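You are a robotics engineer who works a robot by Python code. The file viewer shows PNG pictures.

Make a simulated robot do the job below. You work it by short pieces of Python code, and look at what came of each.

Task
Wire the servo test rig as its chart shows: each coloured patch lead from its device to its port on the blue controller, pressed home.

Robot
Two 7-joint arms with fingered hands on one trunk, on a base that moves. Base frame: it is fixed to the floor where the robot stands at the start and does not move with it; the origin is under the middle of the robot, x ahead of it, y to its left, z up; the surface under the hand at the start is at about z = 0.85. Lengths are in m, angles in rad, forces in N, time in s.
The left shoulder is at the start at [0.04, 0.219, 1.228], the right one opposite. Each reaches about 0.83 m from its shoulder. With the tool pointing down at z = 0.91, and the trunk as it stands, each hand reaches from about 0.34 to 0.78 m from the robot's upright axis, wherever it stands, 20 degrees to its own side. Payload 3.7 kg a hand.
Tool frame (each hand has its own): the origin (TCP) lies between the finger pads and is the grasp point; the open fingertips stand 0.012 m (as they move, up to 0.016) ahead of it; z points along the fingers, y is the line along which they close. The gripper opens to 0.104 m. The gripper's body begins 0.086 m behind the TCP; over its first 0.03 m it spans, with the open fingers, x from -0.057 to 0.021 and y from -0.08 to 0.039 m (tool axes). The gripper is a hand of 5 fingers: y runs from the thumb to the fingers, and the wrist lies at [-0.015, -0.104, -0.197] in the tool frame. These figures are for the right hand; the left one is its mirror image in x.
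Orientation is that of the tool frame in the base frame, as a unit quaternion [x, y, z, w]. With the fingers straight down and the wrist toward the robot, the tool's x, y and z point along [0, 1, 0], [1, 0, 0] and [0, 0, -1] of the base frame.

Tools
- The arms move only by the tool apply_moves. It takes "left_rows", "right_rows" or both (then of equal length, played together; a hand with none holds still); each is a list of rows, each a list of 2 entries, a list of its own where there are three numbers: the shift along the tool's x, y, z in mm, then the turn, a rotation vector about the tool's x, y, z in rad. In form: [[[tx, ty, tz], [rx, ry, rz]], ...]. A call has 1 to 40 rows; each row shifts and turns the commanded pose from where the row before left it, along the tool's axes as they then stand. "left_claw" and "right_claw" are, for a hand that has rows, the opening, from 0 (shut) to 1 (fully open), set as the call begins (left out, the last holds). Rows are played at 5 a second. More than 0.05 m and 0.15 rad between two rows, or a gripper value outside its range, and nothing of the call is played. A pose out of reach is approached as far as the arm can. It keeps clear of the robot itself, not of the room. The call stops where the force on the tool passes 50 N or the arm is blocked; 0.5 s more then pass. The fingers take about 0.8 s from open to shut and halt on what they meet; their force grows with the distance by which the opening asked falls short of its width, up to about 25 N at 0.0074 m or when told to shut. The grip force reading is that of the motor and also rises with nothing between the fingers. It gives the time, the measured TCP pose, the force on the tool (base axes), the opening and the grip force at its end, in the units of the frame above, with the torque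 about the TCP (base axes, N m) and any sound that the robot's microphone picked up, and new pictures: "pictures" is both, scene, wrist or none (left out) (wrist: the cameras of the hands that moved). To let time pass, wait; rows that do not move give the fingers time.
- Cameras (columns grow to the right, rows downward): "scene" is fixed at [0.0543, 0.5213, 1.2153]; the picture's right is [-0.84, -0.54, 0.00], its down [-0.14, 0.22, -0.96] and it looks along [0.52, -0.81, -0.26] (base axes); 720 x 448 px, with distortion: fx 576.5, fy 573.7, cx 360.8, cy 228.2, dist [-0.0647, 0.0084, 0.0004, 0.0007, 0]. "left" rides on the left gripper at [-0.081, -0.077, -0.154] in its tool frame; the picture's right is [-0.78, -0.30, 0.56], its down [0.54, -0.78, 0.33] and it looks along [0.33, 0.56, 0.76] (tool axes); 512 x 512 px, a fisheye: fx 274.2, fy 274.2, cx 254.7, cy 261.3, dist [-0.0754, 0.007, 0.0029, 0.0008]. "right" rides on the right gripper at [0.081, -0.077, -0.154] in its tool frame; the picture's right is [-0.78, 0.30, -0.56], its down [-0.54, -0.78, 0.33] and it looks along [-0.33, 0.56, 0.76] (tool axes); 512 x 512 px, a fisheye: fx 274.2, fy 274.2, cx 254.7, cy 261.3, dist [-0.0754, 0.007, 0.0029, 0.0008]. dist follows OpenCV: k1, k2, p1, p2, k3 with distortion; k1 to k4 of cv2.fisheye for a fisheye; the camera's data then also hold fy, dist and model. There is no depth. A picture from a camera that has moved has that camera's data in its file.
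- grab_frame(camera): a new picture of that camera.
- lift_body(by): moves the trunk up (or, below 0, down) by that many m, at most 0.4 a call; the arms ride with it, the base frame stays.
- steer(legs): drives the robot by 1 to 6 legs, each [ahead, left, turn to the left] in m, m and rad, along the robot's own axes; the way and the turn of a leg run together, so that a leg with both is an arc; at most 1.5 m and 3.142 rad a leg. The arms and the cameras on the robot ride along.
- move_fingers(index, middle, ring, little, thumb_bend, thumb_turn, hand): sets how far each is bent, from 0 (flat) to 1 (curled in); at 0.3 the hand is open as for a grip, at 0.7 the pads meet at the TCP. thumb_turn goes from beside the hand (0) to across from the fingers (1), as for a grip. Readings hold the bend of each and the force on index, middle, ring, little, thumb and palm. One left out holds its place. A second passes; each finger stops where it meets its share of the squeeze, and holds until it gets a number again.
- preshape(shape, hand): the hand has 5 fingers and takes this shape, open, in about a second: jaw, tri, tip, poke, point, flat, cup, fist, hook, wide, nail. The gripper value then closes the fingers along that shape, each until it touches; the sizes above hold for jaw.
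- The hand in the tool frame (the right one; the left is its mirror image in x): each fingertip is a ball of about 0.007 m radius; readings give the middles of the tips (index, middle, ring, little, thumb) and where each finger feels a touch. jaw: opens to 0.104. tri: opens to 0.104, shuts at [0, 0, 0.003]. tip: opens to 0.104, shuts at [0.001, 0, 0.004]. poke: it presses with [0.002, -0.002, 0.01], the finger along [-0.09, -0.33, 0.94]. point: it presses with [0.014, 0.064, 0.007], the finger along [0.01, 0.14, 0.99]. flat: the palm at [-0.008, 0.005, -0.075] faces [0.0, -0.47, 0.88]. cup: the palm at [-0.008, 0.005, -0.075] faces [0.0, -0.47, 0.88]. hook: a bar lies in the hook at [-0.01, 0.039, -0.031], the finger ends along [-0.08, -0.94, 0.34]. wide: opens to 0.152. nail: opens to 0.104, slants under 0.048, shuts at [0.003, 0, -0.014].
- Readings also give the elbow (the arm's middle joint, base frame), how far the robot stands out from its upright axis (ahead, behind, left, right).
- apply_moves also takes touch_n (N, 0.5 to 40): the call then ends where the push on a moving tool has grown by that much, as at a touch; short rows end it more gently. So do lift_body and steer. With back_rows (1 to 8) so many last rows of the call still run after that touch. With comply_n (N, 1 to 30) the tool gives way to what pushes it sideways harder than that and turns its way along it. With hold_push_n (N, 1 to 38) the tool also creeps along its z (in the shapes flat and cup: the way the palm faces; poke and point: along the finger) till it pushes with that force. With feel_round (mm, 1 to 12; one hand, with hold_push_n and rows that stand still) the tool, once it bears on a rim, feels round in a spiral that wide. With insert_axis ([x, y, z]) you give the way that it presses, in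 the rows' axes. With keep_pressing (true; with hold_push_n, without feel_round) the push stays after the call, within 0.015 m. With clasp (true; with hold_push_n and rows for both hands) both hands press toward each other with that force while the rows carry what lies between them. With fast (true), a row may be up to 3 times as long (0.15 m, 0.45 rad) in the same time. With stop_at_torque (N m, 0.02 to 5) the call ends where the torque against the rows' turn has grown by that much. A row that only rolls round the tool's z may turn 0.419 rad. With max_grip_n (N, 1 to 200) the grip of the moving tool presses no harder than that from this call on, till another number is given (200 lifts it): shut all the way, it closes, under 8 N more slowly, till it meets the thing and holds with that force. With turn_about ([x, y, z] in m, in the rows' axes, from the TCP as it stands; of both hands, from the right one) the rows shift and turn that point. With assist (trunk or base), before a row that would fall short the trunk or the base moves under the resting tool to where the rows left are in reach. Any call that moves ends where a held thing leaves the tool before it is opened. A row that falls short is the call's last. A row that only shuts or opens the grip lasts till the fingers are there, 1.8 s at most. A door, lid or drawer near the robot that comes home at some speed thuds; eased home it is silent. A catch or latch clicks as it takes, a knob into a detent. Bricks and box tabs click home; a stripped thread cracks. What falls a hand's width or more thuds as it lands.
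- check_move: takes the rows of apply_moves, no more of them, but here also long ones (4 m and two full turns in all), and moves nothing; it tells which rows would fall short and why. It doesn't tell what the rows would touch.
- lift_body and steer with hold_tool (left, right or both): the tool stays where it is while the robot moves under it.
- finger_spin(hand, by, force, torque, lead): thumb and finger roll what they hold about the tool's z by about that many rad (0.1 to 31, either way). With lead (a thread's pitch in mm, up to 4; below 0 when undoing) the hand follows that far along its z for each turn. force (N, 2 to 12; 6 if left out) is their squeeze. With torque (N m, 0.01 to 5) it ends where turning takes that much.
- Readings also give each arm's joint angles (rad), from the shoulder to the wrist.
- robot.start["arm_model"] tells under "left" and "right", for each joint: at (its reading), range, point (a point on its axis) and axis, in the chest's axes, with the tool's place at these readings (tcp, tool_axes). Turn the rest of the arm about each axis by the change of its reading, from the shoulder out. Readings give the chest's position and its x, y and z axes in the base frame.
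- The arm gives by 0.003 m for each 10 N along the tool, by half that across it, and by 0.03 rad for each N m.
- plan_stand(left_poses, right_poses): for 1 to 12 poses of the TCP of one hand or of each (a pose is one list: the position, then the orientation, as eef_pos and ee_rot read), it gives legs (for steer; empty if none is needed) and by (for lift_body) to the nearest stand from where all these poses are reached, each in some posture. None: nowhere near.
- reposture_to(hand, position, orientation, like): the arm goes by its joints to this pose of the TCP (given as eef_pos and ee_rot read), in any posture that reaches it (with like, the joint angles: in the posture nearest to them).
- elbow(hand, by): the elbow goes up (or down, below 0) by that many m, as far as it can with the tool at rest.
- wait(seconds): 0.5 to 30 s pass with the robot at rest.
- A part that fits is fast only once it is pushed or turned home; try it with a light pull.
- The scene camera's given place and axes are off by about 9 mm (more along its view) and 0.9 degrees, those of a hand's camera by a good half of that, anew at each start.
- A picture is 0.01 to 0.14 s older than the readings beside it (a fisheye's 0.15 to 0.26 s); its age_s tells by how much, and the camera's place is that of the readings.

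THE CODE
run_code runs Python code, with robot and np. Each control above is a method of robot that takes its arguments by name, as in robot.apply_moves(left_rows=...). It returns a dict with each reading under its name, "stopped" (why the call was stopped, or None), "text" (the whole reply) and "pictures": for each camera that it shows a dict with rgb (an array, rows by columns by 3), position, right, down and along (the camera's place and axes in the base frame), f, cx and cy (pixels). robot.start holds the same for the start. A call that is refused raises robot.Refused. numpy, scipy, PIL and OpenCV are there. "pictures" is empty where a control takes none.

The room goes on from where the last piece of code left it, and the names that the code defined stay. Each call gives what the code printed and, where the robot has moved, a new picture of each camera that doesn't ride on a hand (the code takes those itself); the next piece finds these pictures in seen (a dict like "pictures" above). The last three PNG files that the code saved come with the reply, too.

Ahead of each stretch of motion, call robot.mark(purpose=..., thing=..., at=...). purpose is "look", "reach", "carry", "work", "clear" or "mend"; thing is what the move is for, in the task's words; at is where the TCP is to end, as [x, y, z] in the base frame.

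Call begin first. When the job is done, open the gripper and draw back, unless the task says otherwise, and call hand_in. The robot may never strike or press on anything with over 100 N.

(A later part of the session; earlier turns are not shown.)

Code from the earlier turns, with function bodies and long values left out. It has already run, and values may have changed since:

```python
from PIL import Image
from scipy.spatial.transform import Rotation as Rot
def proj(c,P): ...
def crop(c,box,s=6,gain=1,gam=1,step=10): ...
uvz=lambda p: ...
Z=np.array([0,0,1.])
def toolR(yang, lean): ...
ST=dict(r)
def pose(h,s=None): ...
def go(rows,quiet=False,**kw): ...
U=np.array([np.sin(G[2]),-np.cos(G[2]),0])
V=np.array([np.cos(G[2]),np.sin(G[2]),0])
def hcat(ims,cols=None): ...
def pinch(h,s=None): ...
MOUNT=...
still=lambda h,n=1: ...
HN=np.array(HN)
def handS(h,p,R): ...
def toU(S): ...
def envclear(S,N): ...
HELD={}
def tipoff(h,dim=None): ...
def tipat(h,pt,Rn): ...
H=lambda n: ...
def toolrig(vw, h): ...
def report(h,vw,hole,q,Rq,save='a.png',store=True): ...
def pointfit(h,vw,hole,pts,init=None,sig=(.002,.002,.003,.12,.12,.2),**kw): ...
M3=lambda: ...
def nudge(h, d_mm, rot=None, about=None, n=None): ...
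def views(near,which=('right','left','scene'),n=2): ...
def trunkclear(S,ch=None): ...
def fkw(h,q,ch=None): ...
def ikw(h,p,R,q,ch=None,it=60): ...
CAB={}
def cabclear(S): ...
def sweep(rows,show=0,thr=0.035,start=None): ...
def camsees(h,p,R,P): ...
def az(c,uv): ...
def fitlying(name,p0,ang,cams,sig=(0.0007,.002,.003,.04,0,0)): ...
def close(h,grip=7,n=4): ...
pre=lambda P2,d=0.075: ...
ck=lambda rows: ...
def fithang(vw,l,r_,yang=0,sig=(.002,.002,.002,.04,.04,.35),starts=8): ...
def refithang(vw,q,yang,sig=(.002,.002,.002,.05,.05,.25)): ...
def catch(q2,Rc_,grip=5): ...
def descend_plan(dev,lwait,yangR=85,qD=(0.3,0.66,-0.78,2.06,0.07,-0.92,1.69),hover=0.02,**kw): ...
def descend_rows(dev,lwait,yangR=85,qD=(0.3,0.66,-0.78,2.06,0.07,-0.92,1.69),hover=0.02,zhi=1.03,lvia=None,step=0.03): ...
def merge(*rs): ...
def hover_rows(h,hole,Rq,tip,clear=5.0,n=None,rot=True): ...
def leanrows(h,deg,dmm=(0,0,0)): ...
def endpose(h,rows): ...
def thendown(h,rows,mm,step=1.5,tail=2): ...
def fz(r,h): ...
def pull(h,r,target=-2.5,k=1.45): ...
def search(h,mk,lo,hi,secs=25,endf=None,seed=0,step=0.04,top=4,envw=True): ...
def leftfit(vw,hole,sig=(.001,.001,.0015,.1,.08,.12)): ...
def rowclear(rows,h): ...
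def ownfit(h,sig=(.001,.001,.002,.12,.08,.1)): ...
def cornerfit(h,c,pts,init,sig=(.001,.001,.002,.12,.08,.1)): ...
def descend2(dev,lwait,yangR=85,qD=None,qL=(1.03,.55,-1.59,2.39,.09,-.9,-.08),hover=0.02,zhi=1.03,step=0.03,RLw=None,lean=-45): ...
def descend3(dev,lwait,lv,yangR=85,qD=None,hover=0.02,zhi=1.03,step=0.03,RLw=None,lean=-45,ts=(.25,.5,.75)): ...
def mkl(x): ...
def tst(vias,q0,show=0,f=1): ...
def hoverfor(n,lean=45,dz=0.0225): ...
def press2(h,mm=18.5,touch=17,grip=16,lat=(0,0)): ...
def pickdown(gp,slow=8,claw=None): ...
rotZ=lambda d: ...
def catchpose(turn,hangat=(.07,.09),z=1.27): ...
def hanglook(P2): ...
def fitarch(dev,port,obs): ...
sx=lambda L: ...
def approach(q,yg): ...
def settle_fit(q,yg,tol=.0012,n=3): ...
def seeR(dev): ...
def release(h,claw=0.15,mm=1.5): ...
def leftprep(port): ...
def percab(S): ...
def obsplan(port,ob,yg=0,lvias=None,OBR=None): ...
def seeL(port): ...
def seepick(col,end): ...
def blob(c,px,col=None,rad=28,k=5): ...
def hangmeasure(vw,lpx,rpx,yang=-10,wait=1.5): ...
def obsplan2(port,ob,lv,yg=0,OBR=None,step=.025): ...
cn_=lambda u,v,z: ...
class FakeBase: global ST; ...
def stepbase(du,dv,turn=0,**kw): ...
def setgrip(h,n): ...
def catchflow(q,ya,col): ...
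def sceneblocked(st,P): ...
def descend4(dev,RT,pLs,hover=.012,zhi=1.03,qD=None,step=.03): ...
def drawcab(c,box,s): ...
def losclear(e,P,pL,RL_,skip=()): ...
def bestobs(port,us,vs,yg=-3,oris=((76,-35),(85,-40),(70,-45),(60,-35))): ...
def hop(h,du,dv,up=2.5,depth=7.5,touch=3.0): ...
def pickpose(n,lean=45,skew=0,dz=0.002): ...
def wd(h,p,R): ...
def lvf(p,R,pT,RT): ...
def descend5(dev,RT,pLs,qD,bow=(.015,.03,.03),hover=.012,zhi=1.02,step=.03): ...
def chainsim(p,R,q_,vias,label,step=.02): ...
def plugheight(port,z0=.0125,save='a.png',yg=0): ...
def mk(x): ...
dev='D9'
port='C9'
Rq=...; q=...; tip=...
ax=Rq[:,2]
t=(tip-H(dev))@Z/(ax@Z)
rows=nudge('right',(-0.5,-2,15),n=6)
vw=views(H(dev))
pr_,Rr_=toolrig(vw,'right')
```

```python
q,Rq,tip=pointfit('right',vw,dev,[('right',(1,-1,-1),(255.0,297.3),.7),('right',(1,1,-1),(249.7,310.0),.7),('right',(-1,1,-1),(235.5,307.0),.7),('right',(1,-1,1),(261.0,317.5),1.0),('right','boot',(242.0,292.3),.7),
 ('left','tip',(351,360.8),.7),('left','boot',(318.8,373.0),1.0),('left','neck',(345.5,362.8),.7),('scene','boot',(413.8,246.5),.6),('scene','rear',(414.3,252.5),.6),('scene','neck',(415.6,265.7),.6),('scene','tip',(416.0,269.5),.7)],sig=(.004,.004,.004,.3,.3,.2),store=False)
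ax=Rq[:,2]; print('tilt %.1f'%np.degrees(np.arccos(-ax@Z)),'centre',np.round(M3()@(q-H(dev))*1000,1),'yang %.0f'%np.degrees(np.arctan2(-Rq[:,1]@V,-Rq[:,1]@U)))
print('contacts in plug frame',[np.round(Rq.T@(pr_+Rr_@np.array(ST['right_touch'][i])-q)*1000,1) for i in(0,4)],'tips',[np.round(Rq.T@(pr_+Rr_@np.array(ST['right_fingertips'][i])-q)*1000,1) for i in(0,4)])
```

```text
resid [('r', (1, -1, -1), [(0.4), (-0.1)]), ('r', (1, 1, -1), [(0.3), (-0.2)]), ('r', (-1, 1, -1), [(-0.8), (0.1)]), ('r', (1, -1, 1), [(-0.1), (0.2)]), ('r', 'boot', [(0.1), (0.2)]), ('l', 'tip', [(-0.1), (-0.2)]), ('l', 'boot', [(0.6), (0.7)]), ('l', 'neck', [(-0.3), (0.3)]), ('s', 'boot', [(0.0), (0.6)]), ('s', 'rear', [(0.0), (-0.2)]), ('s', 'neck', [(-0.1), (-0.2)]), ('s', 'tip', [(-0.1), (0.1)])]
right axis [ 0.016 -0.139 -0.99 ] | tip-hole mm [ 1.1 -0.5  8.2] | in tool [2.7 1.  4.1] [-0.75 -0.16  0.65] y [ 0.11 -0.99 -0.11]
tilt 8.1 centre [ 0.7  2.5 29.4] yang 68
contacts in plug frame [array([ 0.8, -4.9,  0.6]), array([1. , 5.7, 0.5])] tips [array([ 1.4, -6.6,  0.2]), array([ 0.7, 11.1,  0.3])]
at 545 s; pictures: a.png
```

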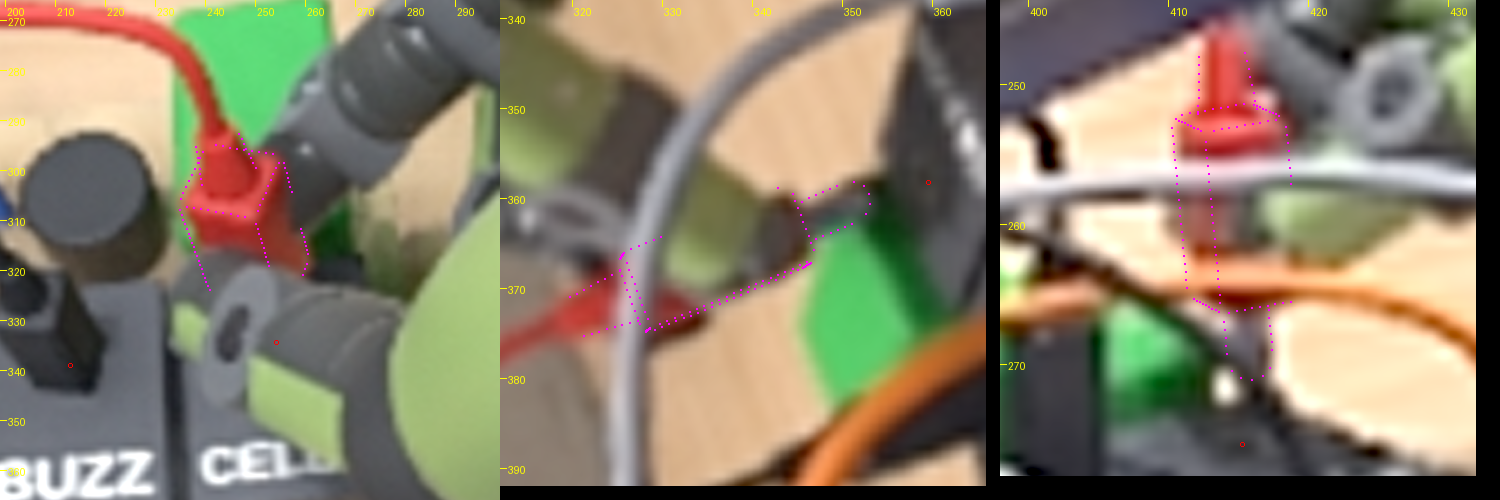

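```python
report('right',vw,dev,q,Rq,save=None,store=True)
p,R=pose('right'); yh=R[:,1].copy(); yh[2]=0; yh/=np.linalg.norm(yh)
want=-Z*np.cos(np.radians(3.5))+yh*np.sin(np.radians(3.5)); v_=np.cross(Rq[:,2],want); rot=v_/np.linalg.norm(v_)*np.arccos(Rq[:,2]@want); print(np.degrees(M3()@rot))
off=M3()@(tip-H(dev))*1000
rows=nudge('right',(-off[0],-off[1],3.5-off[2]),rot,p+R@tipoff('right'),n=5); rows['right_rows']+=still('right',1)['right_rows']
st=sweep(rows); c_=ck(rows); print(c_)
p_,R_,q_=st['right']; print(envclear(handS('right',p_-Z*.0135,R_),HN)[:3])
if c_.startswith('every'):
    r=go(rows,max_grip_n=20,right_claw=0.0)
    vw,q,Rq,tip=seeR(dev)
    crop(vw['right'],(225,275,275,335),15,gain=1.4,step=5).save('c.png')
```

```text
right axis [ 0.016 -0.139 -0.99 ] | tip-hole mm [ 1.1 -0.5  8.2] | in tool [2.7 1.  4.1] [-0.75 -0.16  0.65] y [ 0.11 -0.99 -0.11]
[11.2538 -0.3976  0.2338]
  rows 6 near: [(0.003, 'LR', 'little/cam', 4), (0.015, 'r:dev', 'thumb', 4), (0.016, 'r:bat', 'index', 4), (0.025, 'r:lead', 'black', 'thumb', 0), (0.03, 'r:wall', 'arm', 0)]
  end right [ 0.6   1.59 -1.59  2.24  2.26  0.81 -0.  ] elbow [ 0.42 -0.16  1.2 ] min margin 0.24
every row is in reach
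[(0.001, 'dev', 'thumb'), (0.007, 'bat', 'index'), (0.031, 'table', 'thumb')]
t 546.1 stopped: None
  > left_touch: [[-0.0003, 0.0042, 0.004], -, -, -, [0.0007, -0.0058, 0.0032]]
  > right_touch: [[0.0016, 0.0062, 0.004], -, -, -, [0.0052, -0.0045, 0.0031]]
  > right joints allow a turn about the tool's z of: [0.349, -5.411]
  right uvz [0.1335 0.105  0.9059] F [-1.2  0.4 -0.4] T [-0.03  0.   -0.01] open 0.0031 grip 9.2 ff [8.6, 0.1, 0.1, 0.0, 8.6, 0.1] 
     q [0.597, 1.592, -1.581, 2.25, 2.274, 0.822, -0.014] elbow [ 0.422 -0.16   1.203] tips [0.0009, 0.0075, 0.0039] [0.0074, -0.0092, 0.0025]
  cam [-0.9 -1.3  1.5  1.7 -0.1  0.3] D5(0.95 0.1,2.4 r0.1) D6(0.95 0.3,2.6 r0.2) D7(0.96 0.7,2.8 r0.1) D8(0.95 1.2,2.8 r0.2)
  cam [ 1.2 -0.6 -0.1  1.2  0.9 -0.6] C7(0.97 -1.7,1.3 r0.0) C8(0.94 -1.7,1.2 r0.0) C9(0.97 -1.7,1.1 r0.1) D5(0.82 -1.4,1.3 r0.3) D6(0.98 -1.4,1.2 r0.2) D7(0.96 -1.5,0.8 r0.2) D8(0.89 -1.6,0.7 r0.3) D9(0.73 -0.5,2.7 r2.0)
right axis [ 0.021  0.058 -0.998] | tip-hole mm [0.3 0.4 3.8] | in tool [2.7 1.  4.1] [-0.75 -0.16  0.65] y [ 0.11 -0.99 -0.11]
at 546 s; pictures: scene, a.png, b.png, c.png
```

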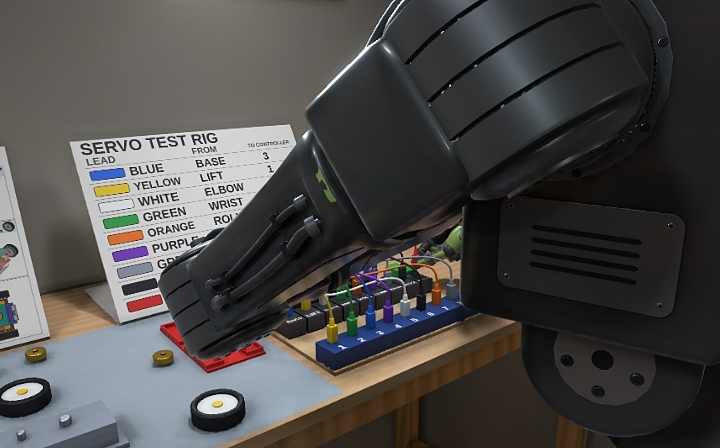

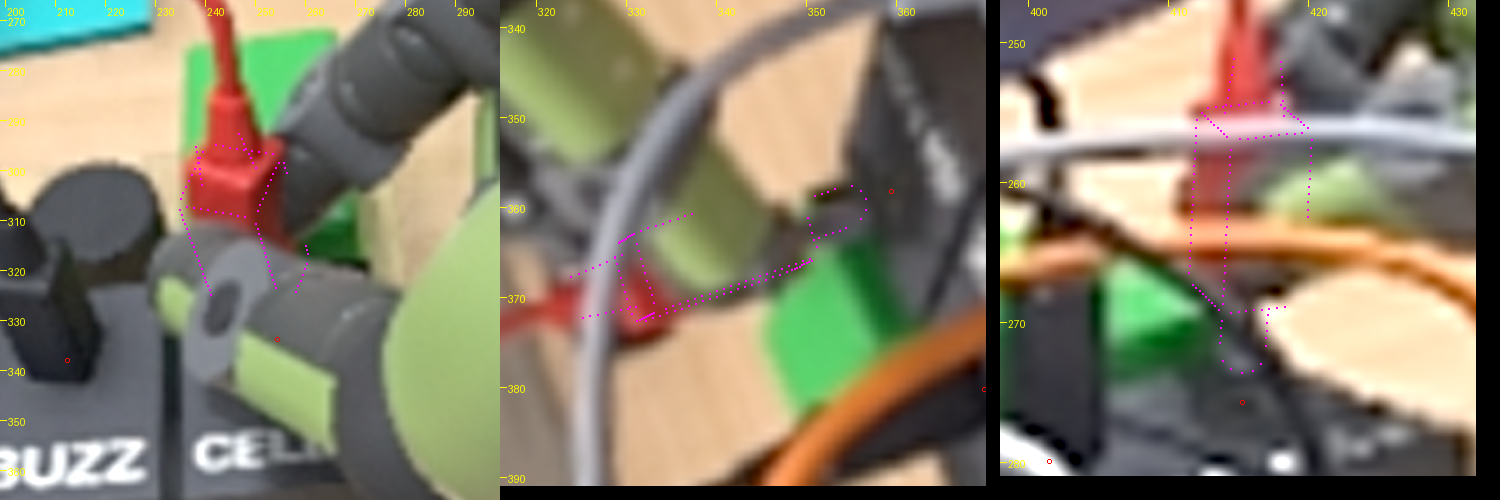

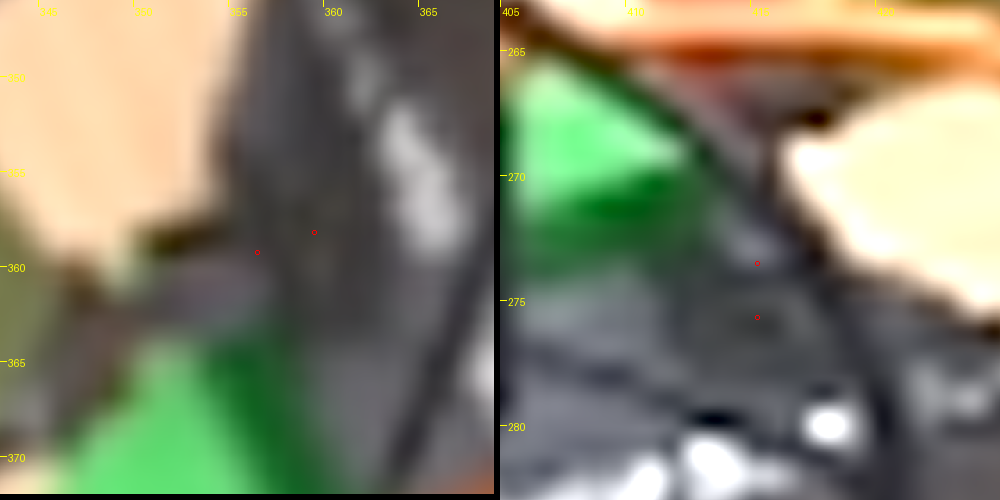

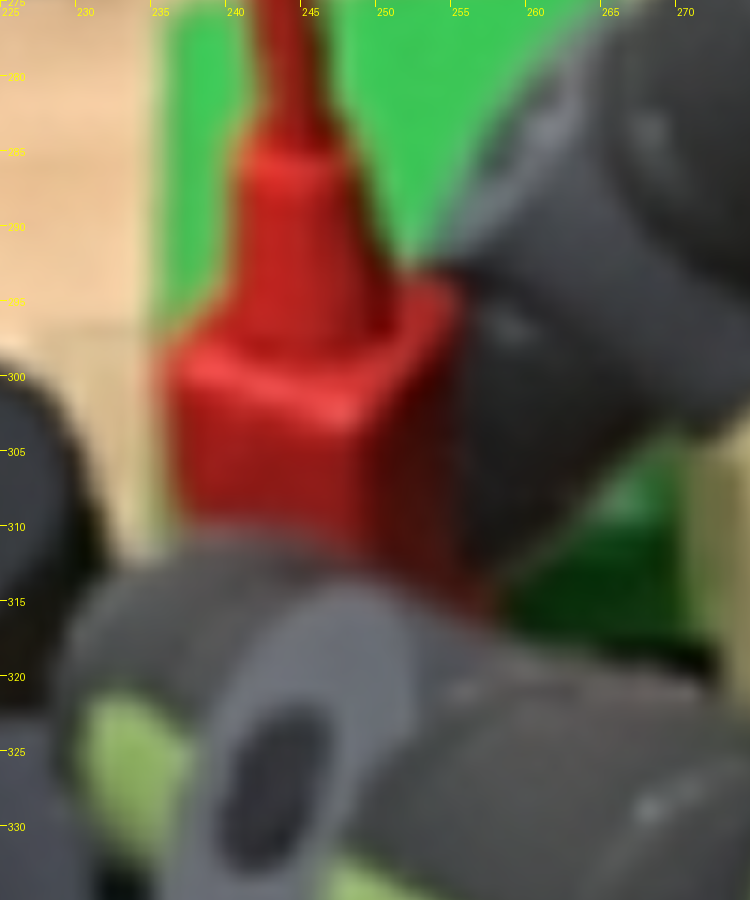

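```python
def LR(pr,Rr,pl,Rl):
    A=handS('left',pl,Rl); B=handS('right',pr,Rr); D=np.linalg.norm(A[:,None,:3]-B[None,:,:3],axis=2)-A[:,None,3]-B[None,:,3]; a,b=np.unravel_index(D.argmin(),D.shape); return round(float(D.min()),3),str(HN[a]),str(HN[b])
pr,Rr=pose('right'); pl_,Rl_=pose('left'); q0=np.array(ST['right_joint angles']); print(LR(pr,Rr,pl_,Rl_),'cam',uvz(pr+Rr@MOUNT['right'][0]),'cam spheres',np.round(np.c_[toU(handS('right',pr,Rr))[HN=='cam'],handS('right',pr,Rr)[HN=='cam',3]],3).tolist())
tp=pr+Rr@tipoff('right'); D=Rot.from_rotvec(-U*np.radians(3.5)).as_matrix(); p1,R1=tp+D@(pr-tp)-Z*.007,D@Rr
for d in((0,0,0),(-.01,0,-.01),(-.01,0,-.02),(0,-.005,-.02),(0,0,-.03)):
    pl2=pl_+M3().T@np.array(d); e=pl2+Rl_@MOUNT['left'][0]; cl=9
    for k,P in CAB.items():
        for dz in(0,.006):
            dd=H(dev)+Z*dz-e; t=np.clip((P-e)@dd/(dd@dd),0,1); cl=min(cl,np.linalg.norm(e+t[:,None]*dd-P,axis=1).min())
    print(d,LR(p1,R1,pl2,Rl_),'los %.3f'%cl,cabclear(handS('left',pl2,Rl_))[:2])
ay=R1@HELD['right'][1][:,1]; ay[2]=0; ay/=np.linalg.norm(ay); ay=ay if ay@V>0 else -ay; pin_=p1+R1@pinch('right')
pT,RTl=tipat('left',H(port)+Z*.012,toolR(-12,-55))
q_=q0
for dg in(0,10,20,25,30,35):
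    D=Rot.from_rotvec(ay*np.radians(-dg)).as_matrix(); p2,R2=pin_+D@(p1-pin_),D@R1; q_,ok=ikw('right',p2,R2,q_)
    print(dg,'lean %.0f'%np.degrees(np.arccos(-R2[2,2])),'x.Z %.2f'%R2[2,0],ok,np.round(q_,2),np.round(uvz(fkw('right',q_)[2][3]),2),'LR here',LR(p2,R2,pl_-Z*.02,Rl_),'LR at port',LR(p2-Z*.007,R2,pT,RTl),envclear(handS('right',p2-Z*.007,R2),HN)[:2])
```

```text
(0.002, 'little', 'cam') cam [ 0.1503 -0.0234  1.0471] cam spheres [[0.198, -0.043, 1.01, 0.008], [0.188, -0.041, 1.019, 0.008], [0.178, -0.04, 1.029, 0.008], [0.168, -0.038, 1.038, 0.008], [0.158, -0.036, 1.048, 0.008], [0.157, -0.035, 1.049, 0.012], [0.155, -0.035, 1.051, 0.015], [0.153, -0.034, 1.052, 0.018], [0.151, -0.033, 1.054, 0.022]]
(0, 0, 0) (0.009, 'little', 'cam') los 0.009 (0.047, 'grey')
(-0.01, 0, -0.01) (0.018, 'little', 'cam') los 0.005 (0.036, 'grey')
(-0.01, 0, -0.02) (0.022, 'little', 'cam') los 0.004 (0.029, 'grey')
(0, -0.005, -0.02) (0.018, 'little', 'cam') los 0.009 (0.035, 'grey')
(0, 0, -0.03) (0.021, 'little', 'cam') los 0.008 (0.025, 'grey')
0 lean 49 x.Z 0.73 True [ 0.61  1.59 -1.57  2.24  2.35  0.76 -0.04] [ 0.42 -0.16  1.2 ] LR here (0.015, 'little', 'cam') LR at port (0.026, 'little', 'cam') [(0.001, 'dev', 'thumb'), (0.006, 'bat', 'index')]
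10 lean 39 x.Z 0.60 True [ 0.65  1.6  -1.51  2.31  2.71  0.78 -0.44] [ 0.42 -0.16  1.21] LR here (0.02, 'little', 'cam') LR at port (0.018, 'ring', 'wrist') [(0.001, 'dev', 'thumb'), (0.007, 'bat', 'index')]
20 lean 29 x.Z 0.46 True [-0.87  2.02 -0.12  2.36  2.83  1.   -0.21] [ 0.36 -0.06  1.29] LR here (0.006, 'little', 'wrist') LR at port (0.007, 'little', 'wrist') [(0.002, 'dev', 'thumb'), (0.007, 'bat', 'index')]
25 lean 24 x.Z 0.38 False [-0.98  2.54 -0.25  2.38  2.83  1.14  0.27] [0.24 0.01 1.34] LR here (-0.002, 'little', 'wrist') LR at port (0.003, 'little', 'wrist') [(0.002, 'dev', 'thumb'), (0.007, 'bat', 'index')]
30 lean 19 x.Z 0.30 False [-0.95  2.54 -0.27  2.38  2.83  1.09  0.21] [0.24 0.01 1.35] LR here (-0.008, 'little', 'wrist') LR at port (0.003, 'little', 'wrist') [(0.003, 'dev', 'thumb'), (0.007, 'bat', 'index')]
35 lean 15 x.Z 0.21 False [-0.92  2.54 -0.3   2.37  2.83  1.05  0.16] [0.24 0.   1.35] LR here (-0.011, 'little', 'wrist') LR at port (0.004, 'little', 'wrist') [(0.003, 'dev', 'thumb'), (0.007, 'bat', 'index')]
at 546 s; pictures: none, as the robot has not moved
```

```python
rows=nudge('left',(0,-3,-24),n=4); rows['right_rows']=still('right',4)['right_rows']; print(ck(rows))
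r=go(rows,max_grip_n=11,right_claw=0.0)
def rightshots(dev):
    vw=views(H(dev))
    hcat([crop(vw['left'],(int(proj(vw['left'],H(dev))[0])-45,int(proj(vw['left'],H(dev))[1])-14,int(proj(vw['left'],H(dev))[0])+8,int(proj(vw['left'],H(dev))[1])+26),17,gain=1.8,step=5),crop(vw['scene'],(398,243,432,283),17,gain=1.3,step=5)]).save('b.png')
    crop(vw['right'],(225,275,275,335),15,gain=1.4,step=5).save('c.png')
    pr_,Rr_=toolrig(vw,'right'); print('tips',[np.round(M3()@(pr_+Rr_@np.array(ST['right_fingertips'][i])-H(dev))*1000,1) for i in(0,4)])
    for k in vw: print(k,'hole',np.round(proj(vw[k],H(dev)),1))
    return vw
vw=rightshots(dev)
```

```text
every row is in reach
t 547.3 stopped: None
  > left_touch: [[-0.0009, 0.0051, 0.0041], -, -, -, [0.0001, -0.006, 0.003]]
  > right_touch: [[0.0009, 0.0061, 0.0055], -, -, -, [0.003, -0.004, 0.0022]]
  > left joints allow a turn about the tool's z of: [1.222, -0.873]
  > right joints allow a turn about the tool's z of: [0.349, -5.411]
  left uvz [ 0.1149 -0.0255  0.9609] F [-0.4 -0.2 -0.6] T [-0.02  0.02  0.  ] open 0.0054 grip 11.3 ff [10.6, 0.1, 0.0, 0.0, 10.6, 0.0] 
     q [0.846, -0.058, -1.616, 1.958, 0.094, -0.873, -0.337] elbow [-0.328 -0.138  1.003] tips [-0.0014, 0.0081, 0.004] [-0.0008, -0.0109, 0.0037]
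  right uvz [0.1336 0.1049 0.9059] F [-0.5  0.4 -0.3] T [-0.01  0.03  0.02] open 0.0018 grip 4.5 ff [4.9, 0.0, 0.0, 0.0, 4.7, 0.0] 
     q [0.597, 1.593, -1.58, 2.25, 2.276, 0.82, -0.014] elbow [ 0.425 -0.16   1.2  ] tips [0.0008, 0.0086, 0.0049] [0.0053, -0.0092, 0.0023]
  cam [-0.7 -1.   1.1  1.4  0.1 -0. ] D5(0.95 -0.3,1.8 r0.4) D6(0.96 0.2,1.9 r0.1) D7(0.96 0.7,2.1 r0.2) D8(0.95 0.7,2.2 r0.0)
  cam [-1.  -0.3  0.4 -0.2 -0.3 -0.3] C7(0.97 1.8,0.3 r0.3) C8(0.94 1.7,0.8 r0.5) C9(0.91 1.3,0.3 r0.2) D6(0.97 1.1,0.4 r0.2) D7(0.89 0.5,-1.2 r1.5)
tips [array([ 3.7,  5.5, 25. ]), array([ -4.2, -11.2,  26.2])]
right hole [254.1 333.2]
left hole [341.5 365.6]
scene hole [415.3 275.7]
at 547 s; pictures: scene, b.png, c.png
```

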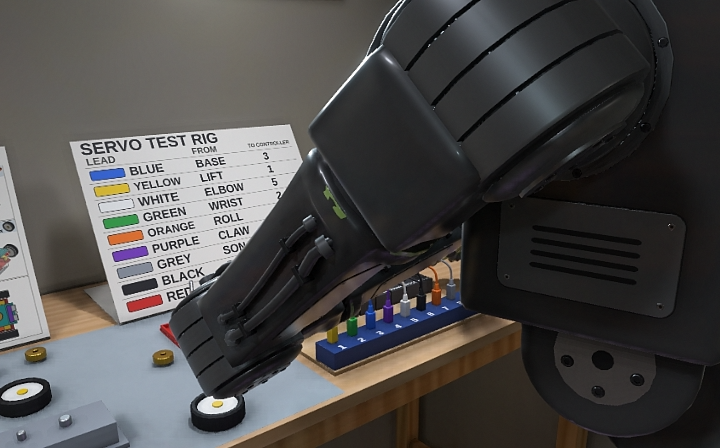

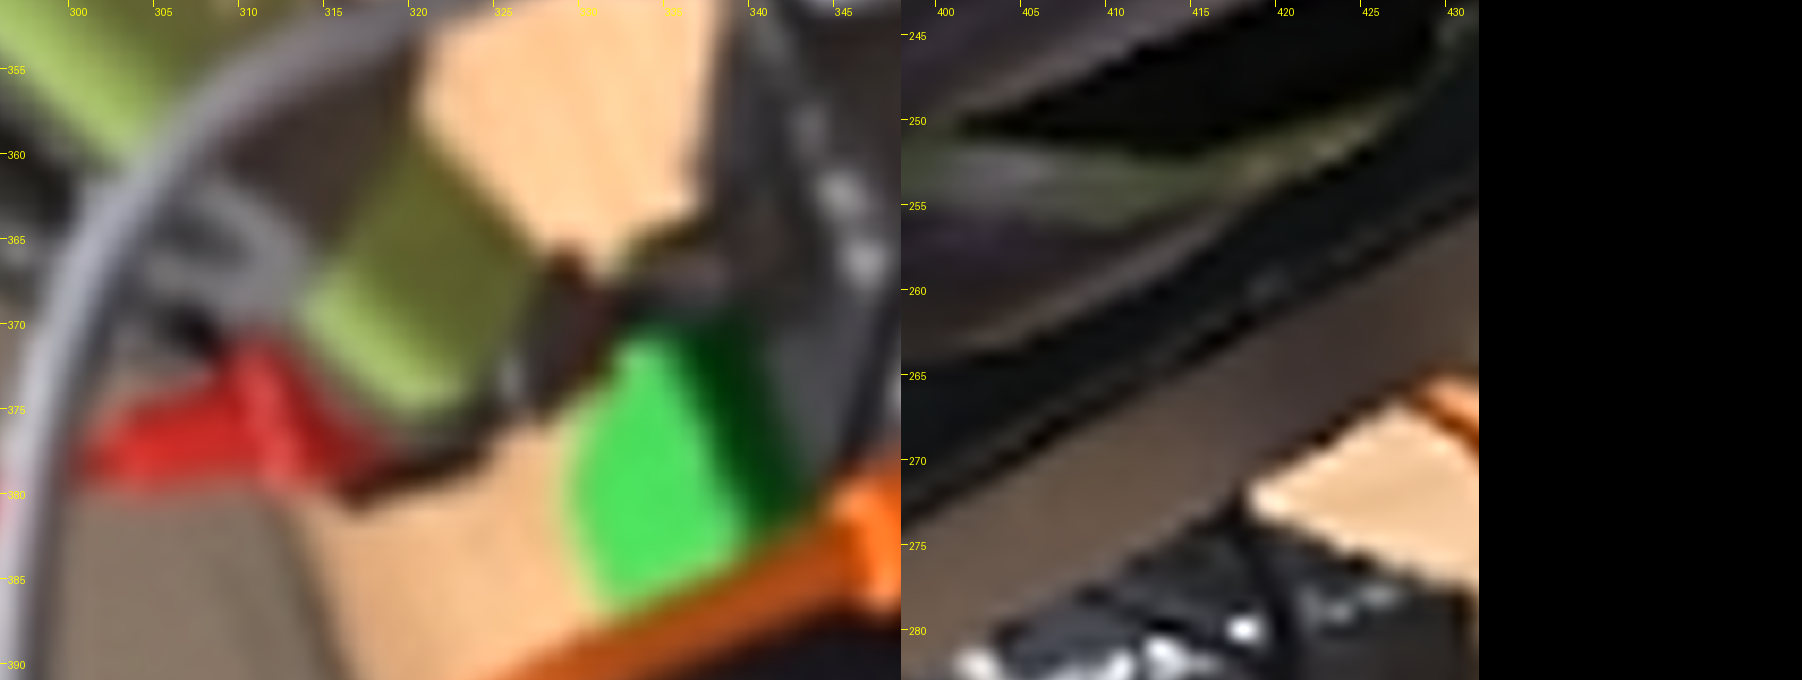

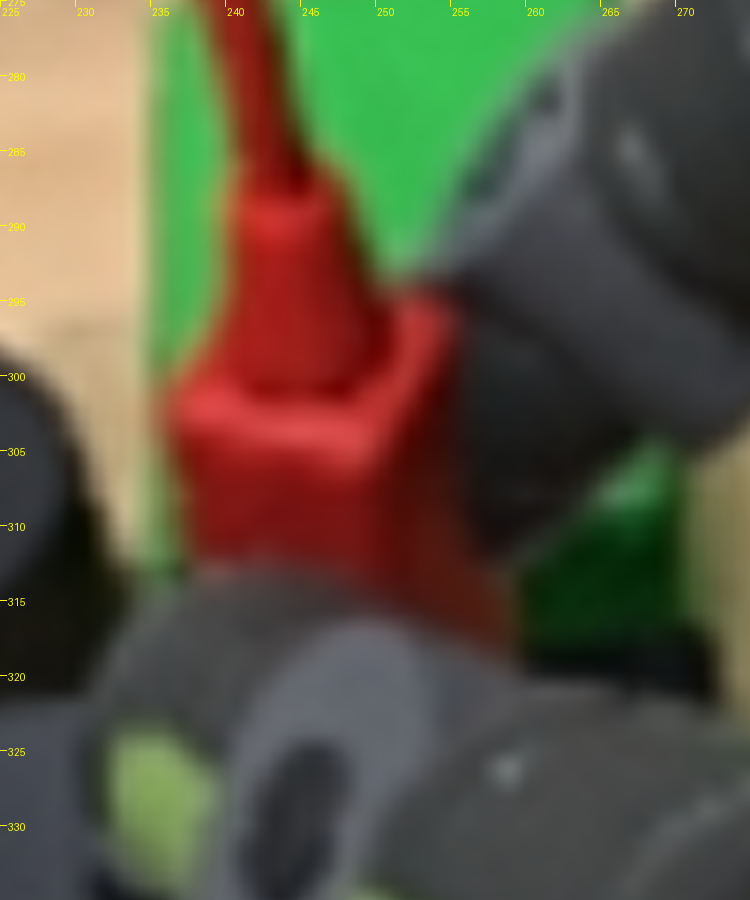

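```python
import inspect
vw=rightshots(dev)
print(list(vw.keys()))
```

```text
cam [-0.7 -0.9  1.4  1.4  0.2  0.2] D5(0.95 -0.3,1.8 r0.3) D6(0.96 -0.2,2.1 r0.4) D7(0.96 0.7,2.1 r0.3) D8(0.95 0.7,2.2 r0.0)
  cam [-1.  -0.3  0.4 -0.3 -0.3 -0.3] C7(0.97 1.8,0.3 r0.3) C8(0.94 1.7,0.8 r0.5) C9(0.91 1.3,0.3 r0.2) D6(0.97 1.1,0.4 r0.2) D7(0.89 0.5,-1.2 r1.5)
tips [array([ 3.6,  5.7, 24.8]), array([ -4.3, -11.1,  25.9])]
right hole [254.2 333.2]
left hole [341.5 365.5]
scene hole [415.3 275.7]
['right', 'left', 'scene']
at 547 s; pictures: b.png, c.png
```

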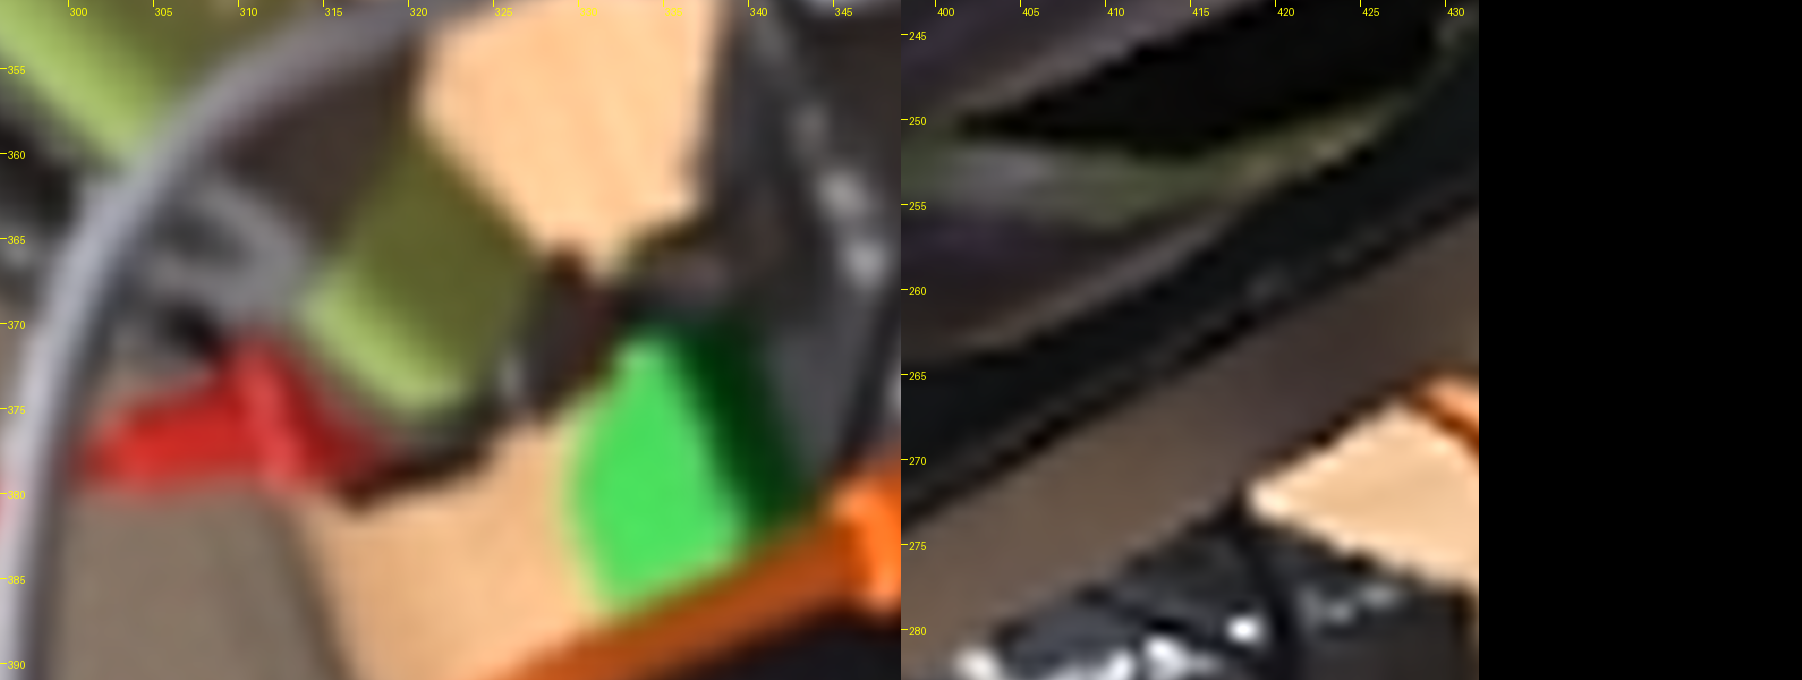

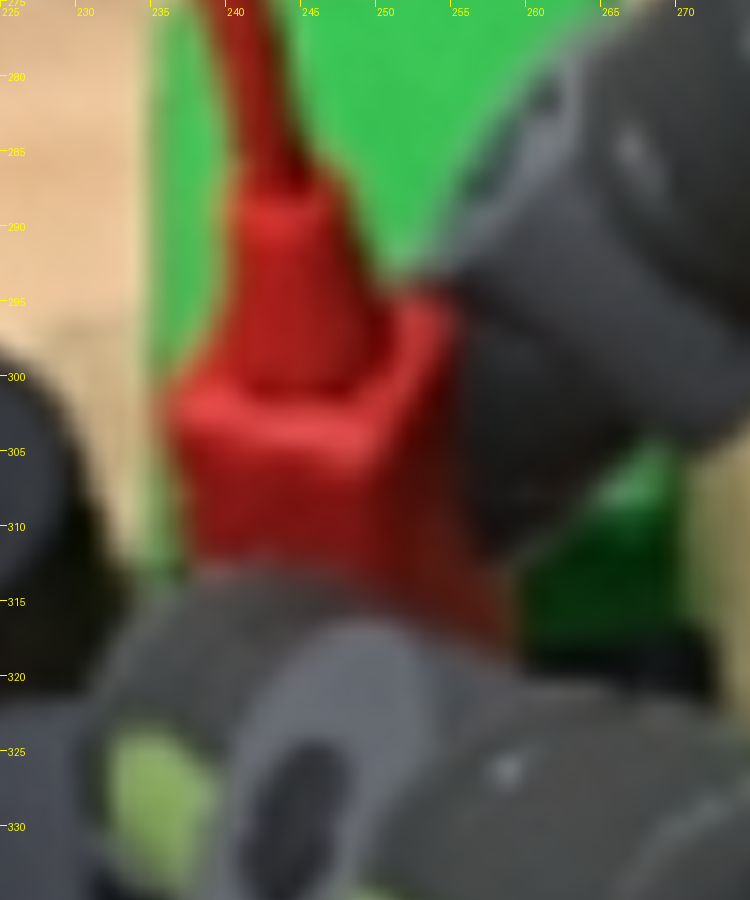

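```python
pts=[('right',(1,-1,-1),(255.3,295.3)),('right',(1,1,-1),(249.5,306)),('right',(-1,1,-1),(236,302.5)),('right',(1,-1,1),(259.7,317),1.5),('right','boot',(243.5,287.8),.7),
('left','tip',(336.8,367.8),.6),('left','neck',(331.3,370),1.0),('left','rear',(311,376),.6),('left','boot',(302.5,377.8),.6)]
vw2={k:vw[k] for k in('right','left')}
q,Rq,tip=pointfit('right',vw2,dev,pts,sig=(.004,.004,.004,.3,.3,.2),store=False)
print(ST['right_fingertips'],ST['right_finger forces'],ST['right_opening'])
print(uvz(pose('right')[0]))
```

```text
resid [('r', (1, -1, -1), [(0.6), (-0.3)]), ('r', (1, 1, -1), [(0.1), (-0.1)]), ('r', (-1, 1, -1), [(-1.4), (0.1)]), ('r', (1, -1, 1), [(-0.5), (1.4)]), ('r', 'boot', [(-0.1), (0.1)]), ('l', 'tip', [(-0.2), (0.2)]), ('l', 'neck', [(-0.7), (-0.1)]), ('l', 'rear', [(0.1), (-0.4)]), ('l', 'boot', [(0.8), (-0.1)])]
right axis [-0.048 -0.049 -0.998] | tip-hole mm [-1.5 -1.   4. ] | in tool [3.5 2.1 4.8] [-0.71 -0.28  0.65] y [ 0.23 -0.96 -0.16]
[[0.0008, 0.0086, 0.0049], [-0.0084, -0.0017, -0.0583], [-0.0256, -0.0043, -0.0646], [-0.0375, -0.0061, -0.07], [0.0053, -0.0092, 0.0023]] [4.9, 0.0, 0.0, 0.0, 4.7, 0.0] 0.0018
[0.1329 0.1022 0.9051]
at 547 s; pictures: a.png
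```

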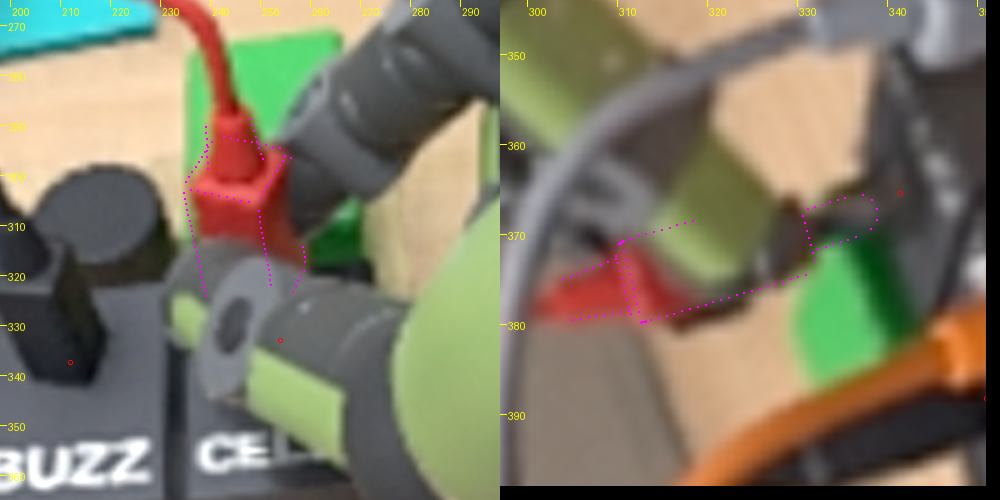

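```python
q,Rq,tip=report('right',vw2,dev,q,Rq,save=None)
pr,Rr=pose('right'); pl,Rl=pose('left')
print('now',LR(pr,Rr,pl,Rl), 'C9',uvz(H('C9')),'D9',uvz(H('D9')))
yh=Rr[:,1].copy(); yh[2]=0; yh/=np.linalg.norm(yh)
about=pr+Rr@tipoff('right'); off=M3()@(tip-H(dev))*1000
for pre_ in (0,2,3,4):
    want=-Z*np.cos(np.radians(pre_))+yh*np.sin(np.radians(pre_))
    a=Rq[:,2]; v=np.cross(a,want); rv=v/np.linalg.norm(v)*np.arccos(a@want)
    D=Rot.from_rotvec(rv).as_matrix()
    for dz in(0,-.014):
        p2=about+D@(pr-about)+M3().T@np.array([-off[0],-off[1],0])/1000+Z*dz; R2=D@Rr
        qq,ok=ikw('right',p2,R2,np.array(ST['right_joint angles']))
        print(pre_,dz,np.round(np.degrees(np.linalg.norm(rv)),1),LR(p2,R2,pl,Rl),ok,np.round(qq,2),sorted(envclear(handS('right',p2,R2),HN))[:3])
```

```text
right axis [-0.048 -0.049 -0.998] | tip-hole mm [-1.5 -1.   4. ] | in tool [3.5 2.1 4.8] [-0.71 -0.28  0.65] y [ 0.23 -0.96 -0.16]
now (0.014, 'little', 'cam') C9 [ 0.1283 -0.      0.8799] D9 [0.1282 0.1083 0.8798]
0 0 3.9 (0.003, 'little', 'cam') True [ 0.58  1.58 -1.59  2.25  2.24  0.88 -0.06] [(0.013, 'dev', 'thumb'), (0.017, 'bat', 'index'), (0.043, 'table', 'thumb')]
0 -0.014 3.9 (-0.004, 'little', 'cam') True [ 0.57  1.54 -1.61  2.21  2.21  0.9  -0.03] [(-0.001, 'dev', 'thumb'), (0.008, 'bat', 'index'), (0.029, 'table', 'thumb')]
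2 0 5.8 (-0.003, 'little', 'cam') True [ 0.57  1.57 -1.6   2.24  2.21  0.92 -0.06] [(0.013, 'dev', 'thumb'), (0.018, 'bat', 'index'), (0.043, 'table', 'thumb')]
2 -0.014 5.8 (-0.009, 'little', 'cam') True [ 0.56  1.53 -1.62  2.2   2.18  0.94 -0.04] [(-0.001, 'dev', 'thumb'), (0.009, 'bat', 'index'), (0.029, 'table', 'thumb')]
3 0 6.8 (-0.006, 'little', 'cam') True [ 0.57  1.56 -1.61  2.24  2.19  0.94 -0.06] [(0.013, 'dev', 'thumb'), (0.018, 'bat', 'index'), (0.043, 'table', 'thumb')]
3 -0.014 6.8 (-0.012, 'little', 'cam') True [ 0.56  1.52 -1.62  2.2   2.16  0.96 -0.04] [(-0.001, 'dev', 'thumb'), (0.009, 'bat', 'index'), (0.029, 'table', 'thumb')]
4 0 7.8 (-0.009, 'little', 'cam') True [ 0.57  1.55 -1.61  2.24  2.17  0.96 -0.07] [(0.013, 'dev', 'thumb'), (0.019, 'bat', 'index'), (0.043, 'table', 'thumb')]
4 -0.014 7.8 (-0.013, 'little', 'cam') True [ 0.55  1.52 -1.63  2.2   2.15  0.98 -0.05] [(-0.001, 'dev', 'thumb'), (0.01, 'bat', 'index'), (0.029, 'table', 'thumb')]
at 547 s; pictures: none, as the robot has not moved
```

```python
want=-Z*np.cos(np.radians(3))+yh*np.sin(np.radians(3))
a=Rq[:,2]; v=np.cross(a,want); rvR=v/np.linalg.norm(v)*np.arccos(a@want); D=Rot.from_rotvec(rvR).as_matrix()
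pR2=about+D@(pr-about)+M3().T@np.array([-off[0],-off[1],0])/1000; RR2=D@Rr
print('right cam',uvz(pR2+RR2@MOUNT['right'][0]),'left cam',uvz(pl+Rl@MOUNT['left'][0]))
A=handS('left',pl,Rl)
for nme in sorted(set(HN)):
    m=HN==nme; print(nme,np.round(uvz(A[m,:3].mean(0)),3),np.round(A[m,3].max(),3))
for d in [(0,0,0),(-.02,0,0),(-.03,0,0),(0,-.02,0),(0,0,-.02),(0,0,-.035),(0,0,.02),(-.02,0,-.01),(-.02,-.01,0),(.013,.02,-.05)]:
    p_=pl+M3().T@np.array(d)
    print(d,[LR(pR2+Z*dz,RR2,p_,Rl) for dz in(0,-.015)],'lead',cabclear(handS('left',p_,Rl))[:2], 'trunk %.3f'%trunkclear(handS('left',p_,Rl)), ikw('left',p_,Rl,np.array(ST['left_joint angles']))[1])
```

```text
right cam [ 0.141  -0.0377  1.0352] left cam [-0.0108 -0.1695  0.9622]
cam [-0.02  -0.167  0.984] 0.022
index [ 0.126 -0.06   0.974] 0.013
little [ 0.109 -0.057  1.027] 0.012
middle [ 0.115 -0.065  0.994] 0.012
palm [ 0.071 -0.1    1.028] 0.022
ring [ 0.113 -0.06   1.012] 0.012
thumb [ 0.085 -0.046  0.975] 0.018
wrist [-0.006 -0.128  1.049] 0.055
(0, 0, 0) [(-0.006, 'little', 'cam'), (-0.012, 'little', 'cam')] lead (0.03, 'grey') trunk 0.032 True
(-0.02, 0, 0) [(0.011, 'little', 'cam'), (0.008, 'little', 'cam')] lead (0.026, 'grey') trunk 0.037 True
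(-0.03, 0, 0) [(0.02, 'little', 'cam'), (0.018, 'ring', 'cam')] lead (0.024, 'orange') trunk 0.040 True
(0, -0.02, 0) [(0.004, 'little', 'cam'), (0.001, 'little', 'cam')] lead (0.045, 'grey') trunk 0.012 True
(0, 0, -0.02) [(0.007, 'little', 'cam'), (-0.003, 'little', 'cam')] lead (0.019, 'grey') trunk 0.032 True
(0, 0, -0.035) [(0.017, 'little', 'cam'), (0.007, 'little', 'cam')] lead (0.014, 'grey') trunk 0.032 True
(0, 0, 0.02) [(-0.011, 'little', 'cam'), (-0.015, 'ring', 'cam')] lead (0.044, 'grey') trunk 0.032 True
(-0.02, 0, -0.01) [(0.015, 'little', 'cam'), (0.009, 'little', 'cam')] lead (0.021, 'grey') trunk 0.037 True
(-0.02, -0.01, 0) [(0.013, 'little', 'cam'), (0.011, 'little', 'cam')] lead (0.034, 'grey') trunk 0.027 True
(0.013, 0.02, -0.05) [(0.016, 'little', 'cam'), (0.003, 'little', 'cam')] lead (0.006, 'grey') trunk 0.049 True
at 547 s; pictures: none, as the robot has not moved
```

```python
out=[]
for du in (-.02,-.025,-.03,-.04,-.05):
  for dv in (-.01,0,.01):
    for dz in (-.02,-.01,0,.01):
      for dy in (0,-5,5):
        R_=Rot.from_rotvec(Z*np.radians(dy)).as_matrix()@Rl
        p_=pl+M3().T@np.array([du,dv,dz]); e=p_+R_@MOUNT['left'][0]; S=handS('left',p_,R_)
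        lr=min(LR(pR2+Z*z,RR2,p_,R_)[0] for z in(0,-.015)); cl=cabclear(S)[0]; tk=trunkclear(S)
        if lr<.014 or cl<.012 or tk<.028: continue
        los=[losclear(e,H(dev)+Z*z,p_,R_) for z in(0.002,.01,.03)]
        out.append((round(min(los)*1000,1),(du,dv,dz,dy),lr,cl,round(tk,3),np.round(np.array(los)*1000,1),camsees('left',p_,R_,H(dev))))
for o in sorted(out,key=lambda o:-o[0])[:15]: print(o)
e=pl+Rl@MOUNT['left'][0]; print('now',[losclear(e,H(dev)+Z*z,pl,Rl) for z in(0.002,.01,.03)])
```

```text
(np.float64(-10.0), (-0.02, -0.01, -0.02, -5), 0.018, 0.026, np.float64(0.044), array([-10., -10., -10.]), array([318., 362.]))
(np.float64(-10.0), (-0.02, -0.01, -0.01, -5), 0.014, 0.029, np.float64(0.044), array([-10., -10., -10.]), array([326., 360.]))
(np.float64(-10.0), (-0.02, 0, -0.02, -5), 0.015, 0.017, np.float64(0.053), array([-10., -10., -10.]), array([319., 358.]))
(np.float64(-10.0), (-0.025, -0.01, -0.02, 0), 0.019, 0.027, np.float64(0.029), array([-10., -10., -10.]), array([314., 350.]))
(np.float64(-10.0), (-0.025, -0.01, -0.02, -5), 0.022, 0.027, np.float64(0.045), array([-10., -10., -10.]), array([317., 359.]))
(np.float64(-10.0), (-0.025, -0.01, -0.01, 0), 0.016, 0.03, np.float64(0.029), array([-10., -10., -10.]), array([322., 347.]))
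(np.float64(-10.0), (-0.025, -0.01, -0.01, -5), 0.019, 0.029, np.float64(0.045), array([-10., -10., -10.]), array([325., 357.]))
(np.float64(-10.0), (-0.025, -0.01, 0, 0), 0.015, 0.034, np.float64(0.029), array([-10., -10., -10.]), array([329., 345.]))
(np.float64(-10.0), (-0.025, -0.01, 0, -5), 0.018, 0.034, np.float64(0.045), array([-10., -10., -10.]), array([332., 354.]))
(np.float64(-10.0), (-0.025, -0.01, 0.01, -5), 0.016, 0.039, np.float64(0.045), array([-10., -10., -10.]), array([340., 352.]))
(np.float64(-10.0), (-0.025, 0, -0.02, 0), 0.017, 0.019, np.float64(0.038), array([-10., -10., -10.]), array([314., 345.]))
(np.float64(-10.0), (-0.025, 0, -0.02, -5), 0.02, 0.018, np.float64(0.055), array([-10., -10., -10.]), array([317., 354.]))
(np.float64(-10.0), (-0.025, 0, -0.01, 0), 0.014, 0.022, np.float64(0.038), array([-10., -10., -10.]), array([322., 343.]))
(np.float64(-10.0), (-0.025, 0, -0.01, -5), 0.017, 0.021, np.float64(0.055), array([-10., -10., -10.]), array([325., 352.]))
(np.float64(-10.0), (-0.025, 0, 0, -5), 0.015, 0.026, np.float64(0.055), array([-10., -10., -10.]), array([333., 349.]))
now [np.float64(-0.010042993685708778), np.float64(-0.010042993685708778), np.float64(-0.010042993685708778)]
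at 547 s; pictures: none, as the robot has not moved
```

```python
def los2(e,P,skip=()):
    S=[np.c_[np.vstack([np.linspace(a,b,4) for a,b in zip(C[:-1],C[1:])]),np.full((len(C)-1)*4,.0018)] for k,C in CAB.items() if k not in skip]
    for k,C in CAB.items():
        for b in(C[0],C[-1]): S.append(np.c_[[np.r_[b[:2],z] for z in(.886,.892,.898,.904)],[.0068,.0068,.0068,.004]])
    S=np.vstack(S); d=P-e; t=np.clip((S[:,:3]-e)@d/(d@d),0,1)
    return (np.linalg.norm(e+t[:,None]*d-S[:,:3],axis=1)-S[:,3]).min()
out=[]
for du in (-.015,-.02,-.025,-.03,-.04,-.05):
  for dv in (-.01,0,.01):
    for dz in (-.02,-.01,0,.01):
      for dy in (0,-5,5):
        R_=Rot.from_rotvec(Z*np.radians(dy)).as_matrix()@Rl
        p_=pl+M3().T@np.array([du,dv,dz]); e=p_+R_@MOUNT['left'][0]; S=handS('left',p_,R_)
        lr=min(LR(pR2+Z*z,RR2,p_,R_)[0] for z in(0,-.015)); cl=cabclear(S)[0]; tk=trunkclear(S)
        if lr<.014 or cl<.012 or tk<.028: continue
        los=[los2(e,H(dev)+Z*z) for z in(0.002,.01,.03)]
        out.append((round(min(los)*1000,1),(du,dv,dz,dy),lr,cl,round(tk,3),np.round(np.array(los)*1000,1),camsees('left',p_,R_,H(dev))))
for o in sorted(out,key=lambda o:-o[0])[:15]: print(o)
e=pl+Rl@MOUNT['left'][0]; print('now',[los2(e,H(dev)+Z*z) for z in(0.002,.01,.03)])
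Image.fromarray(vw['left']['rgb'].astype(np.uint8)).resize((1024,1024),Image.BICUBIC).save('a.png')
```

```text
(np.float64(10.0), (-0.05, 0, -0.01, -5), 0.041, 0.015, np.float64(0.062), array([10. , 10.4, 11.4]), array([318., 337.]))
(np.float64(10.0), (-0.05, 0, 0, -5), 0.039, 0.019, np.float64(0.062), array([10.4, 11.3, 10. ]), array([326., 335.]))
(np.float64(8.9), (-0.04, 0.01, 0, -5), 0.029, 0.013, np.float64(0.068), array([11.4, 11.9,  8.9]), array([329., 335.]))
(np.float64(8.9), (-0.05, 0.01, 0.01, -5), 0.037, 0.017, np.float64(0.071), array([ 8.9, 10.1,  9.2]), array([334., 327.]))
(np.float64(8.4), (-0.05, -0.01, -0.01, -5), 0.043, 0.025, np.float64(0.052), array([ 8.4, 10.4,  9.4]), array([318., 342.]))
(np.float64(8.3), (-0.05, -0.01, 0, -5), 0.041, 0.028, np.float64(0.052), array([ 9.9, 10.6,  8.3]), array([326., 340.]))
(np.float64(8.1), (-0.05, 0, -0.02, -5), 0.043, 0.014, np.float64(0.062), array([ 8.1, 10.1, 12.1]), array([311., 339.]))
(np.float64(8.0), (-0.04, 0, -0.01, -5), 0.031, 0.016, np.float64(0.059), array([8. , 9.5, 8.4]), array([321., 343.]))
(np.float64(7.9), (-0.05, 0, 0.01, -5), 0.037, 0.024, np.float64(0.062), array([11.2, 12.4,  7.9]), array([333., 332.]))
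(np.float64(7.3), (-0.03, 0.01, -0.01, -5), 0.021, 0.013, np.float64(0.066), array([7.7, 8.6, 7.3]), array([324., 344.]))
(np.float64(7.1), (-0.04, 0, 0, -5), 0.029, 0.02, np.float64(0.059), array([9.6, 9.6, 7.1]), array([329., 340.]))
(np.float64(6.6), (-0.04, 0.01, 0.01, -5), 0.027, 0.02, np.float64(0.068), array([11.9, 11.4,  6.6]), array([337., 333.]))
(np.float64(6.5), (-0.05, -0.01, -0.02, -5), 0.045, 0.023, np.float64(0.052), array([ 6.5,  8.9, 10. ]), array([311., 344.]))
(np.float64(6.5), (-0.05, -0.01, 0.01, -5), 0.039, 0.032, np.float64(0.052), array([10.4, 10.2,  6.5]), array([333., 337.]))
(np.float64(6.2), (-0.04, 0, -0.02, -5), 0.034, 0.013, np.float64(0.059), array([6.2, 8.5, 9.1]), array([313., 345.]))
now [np.float64(0.006708668826113366), np.float64(0.006635643146842446), np.float64(0.008361028890771146)]
at 547 s; pictures: a.png
```

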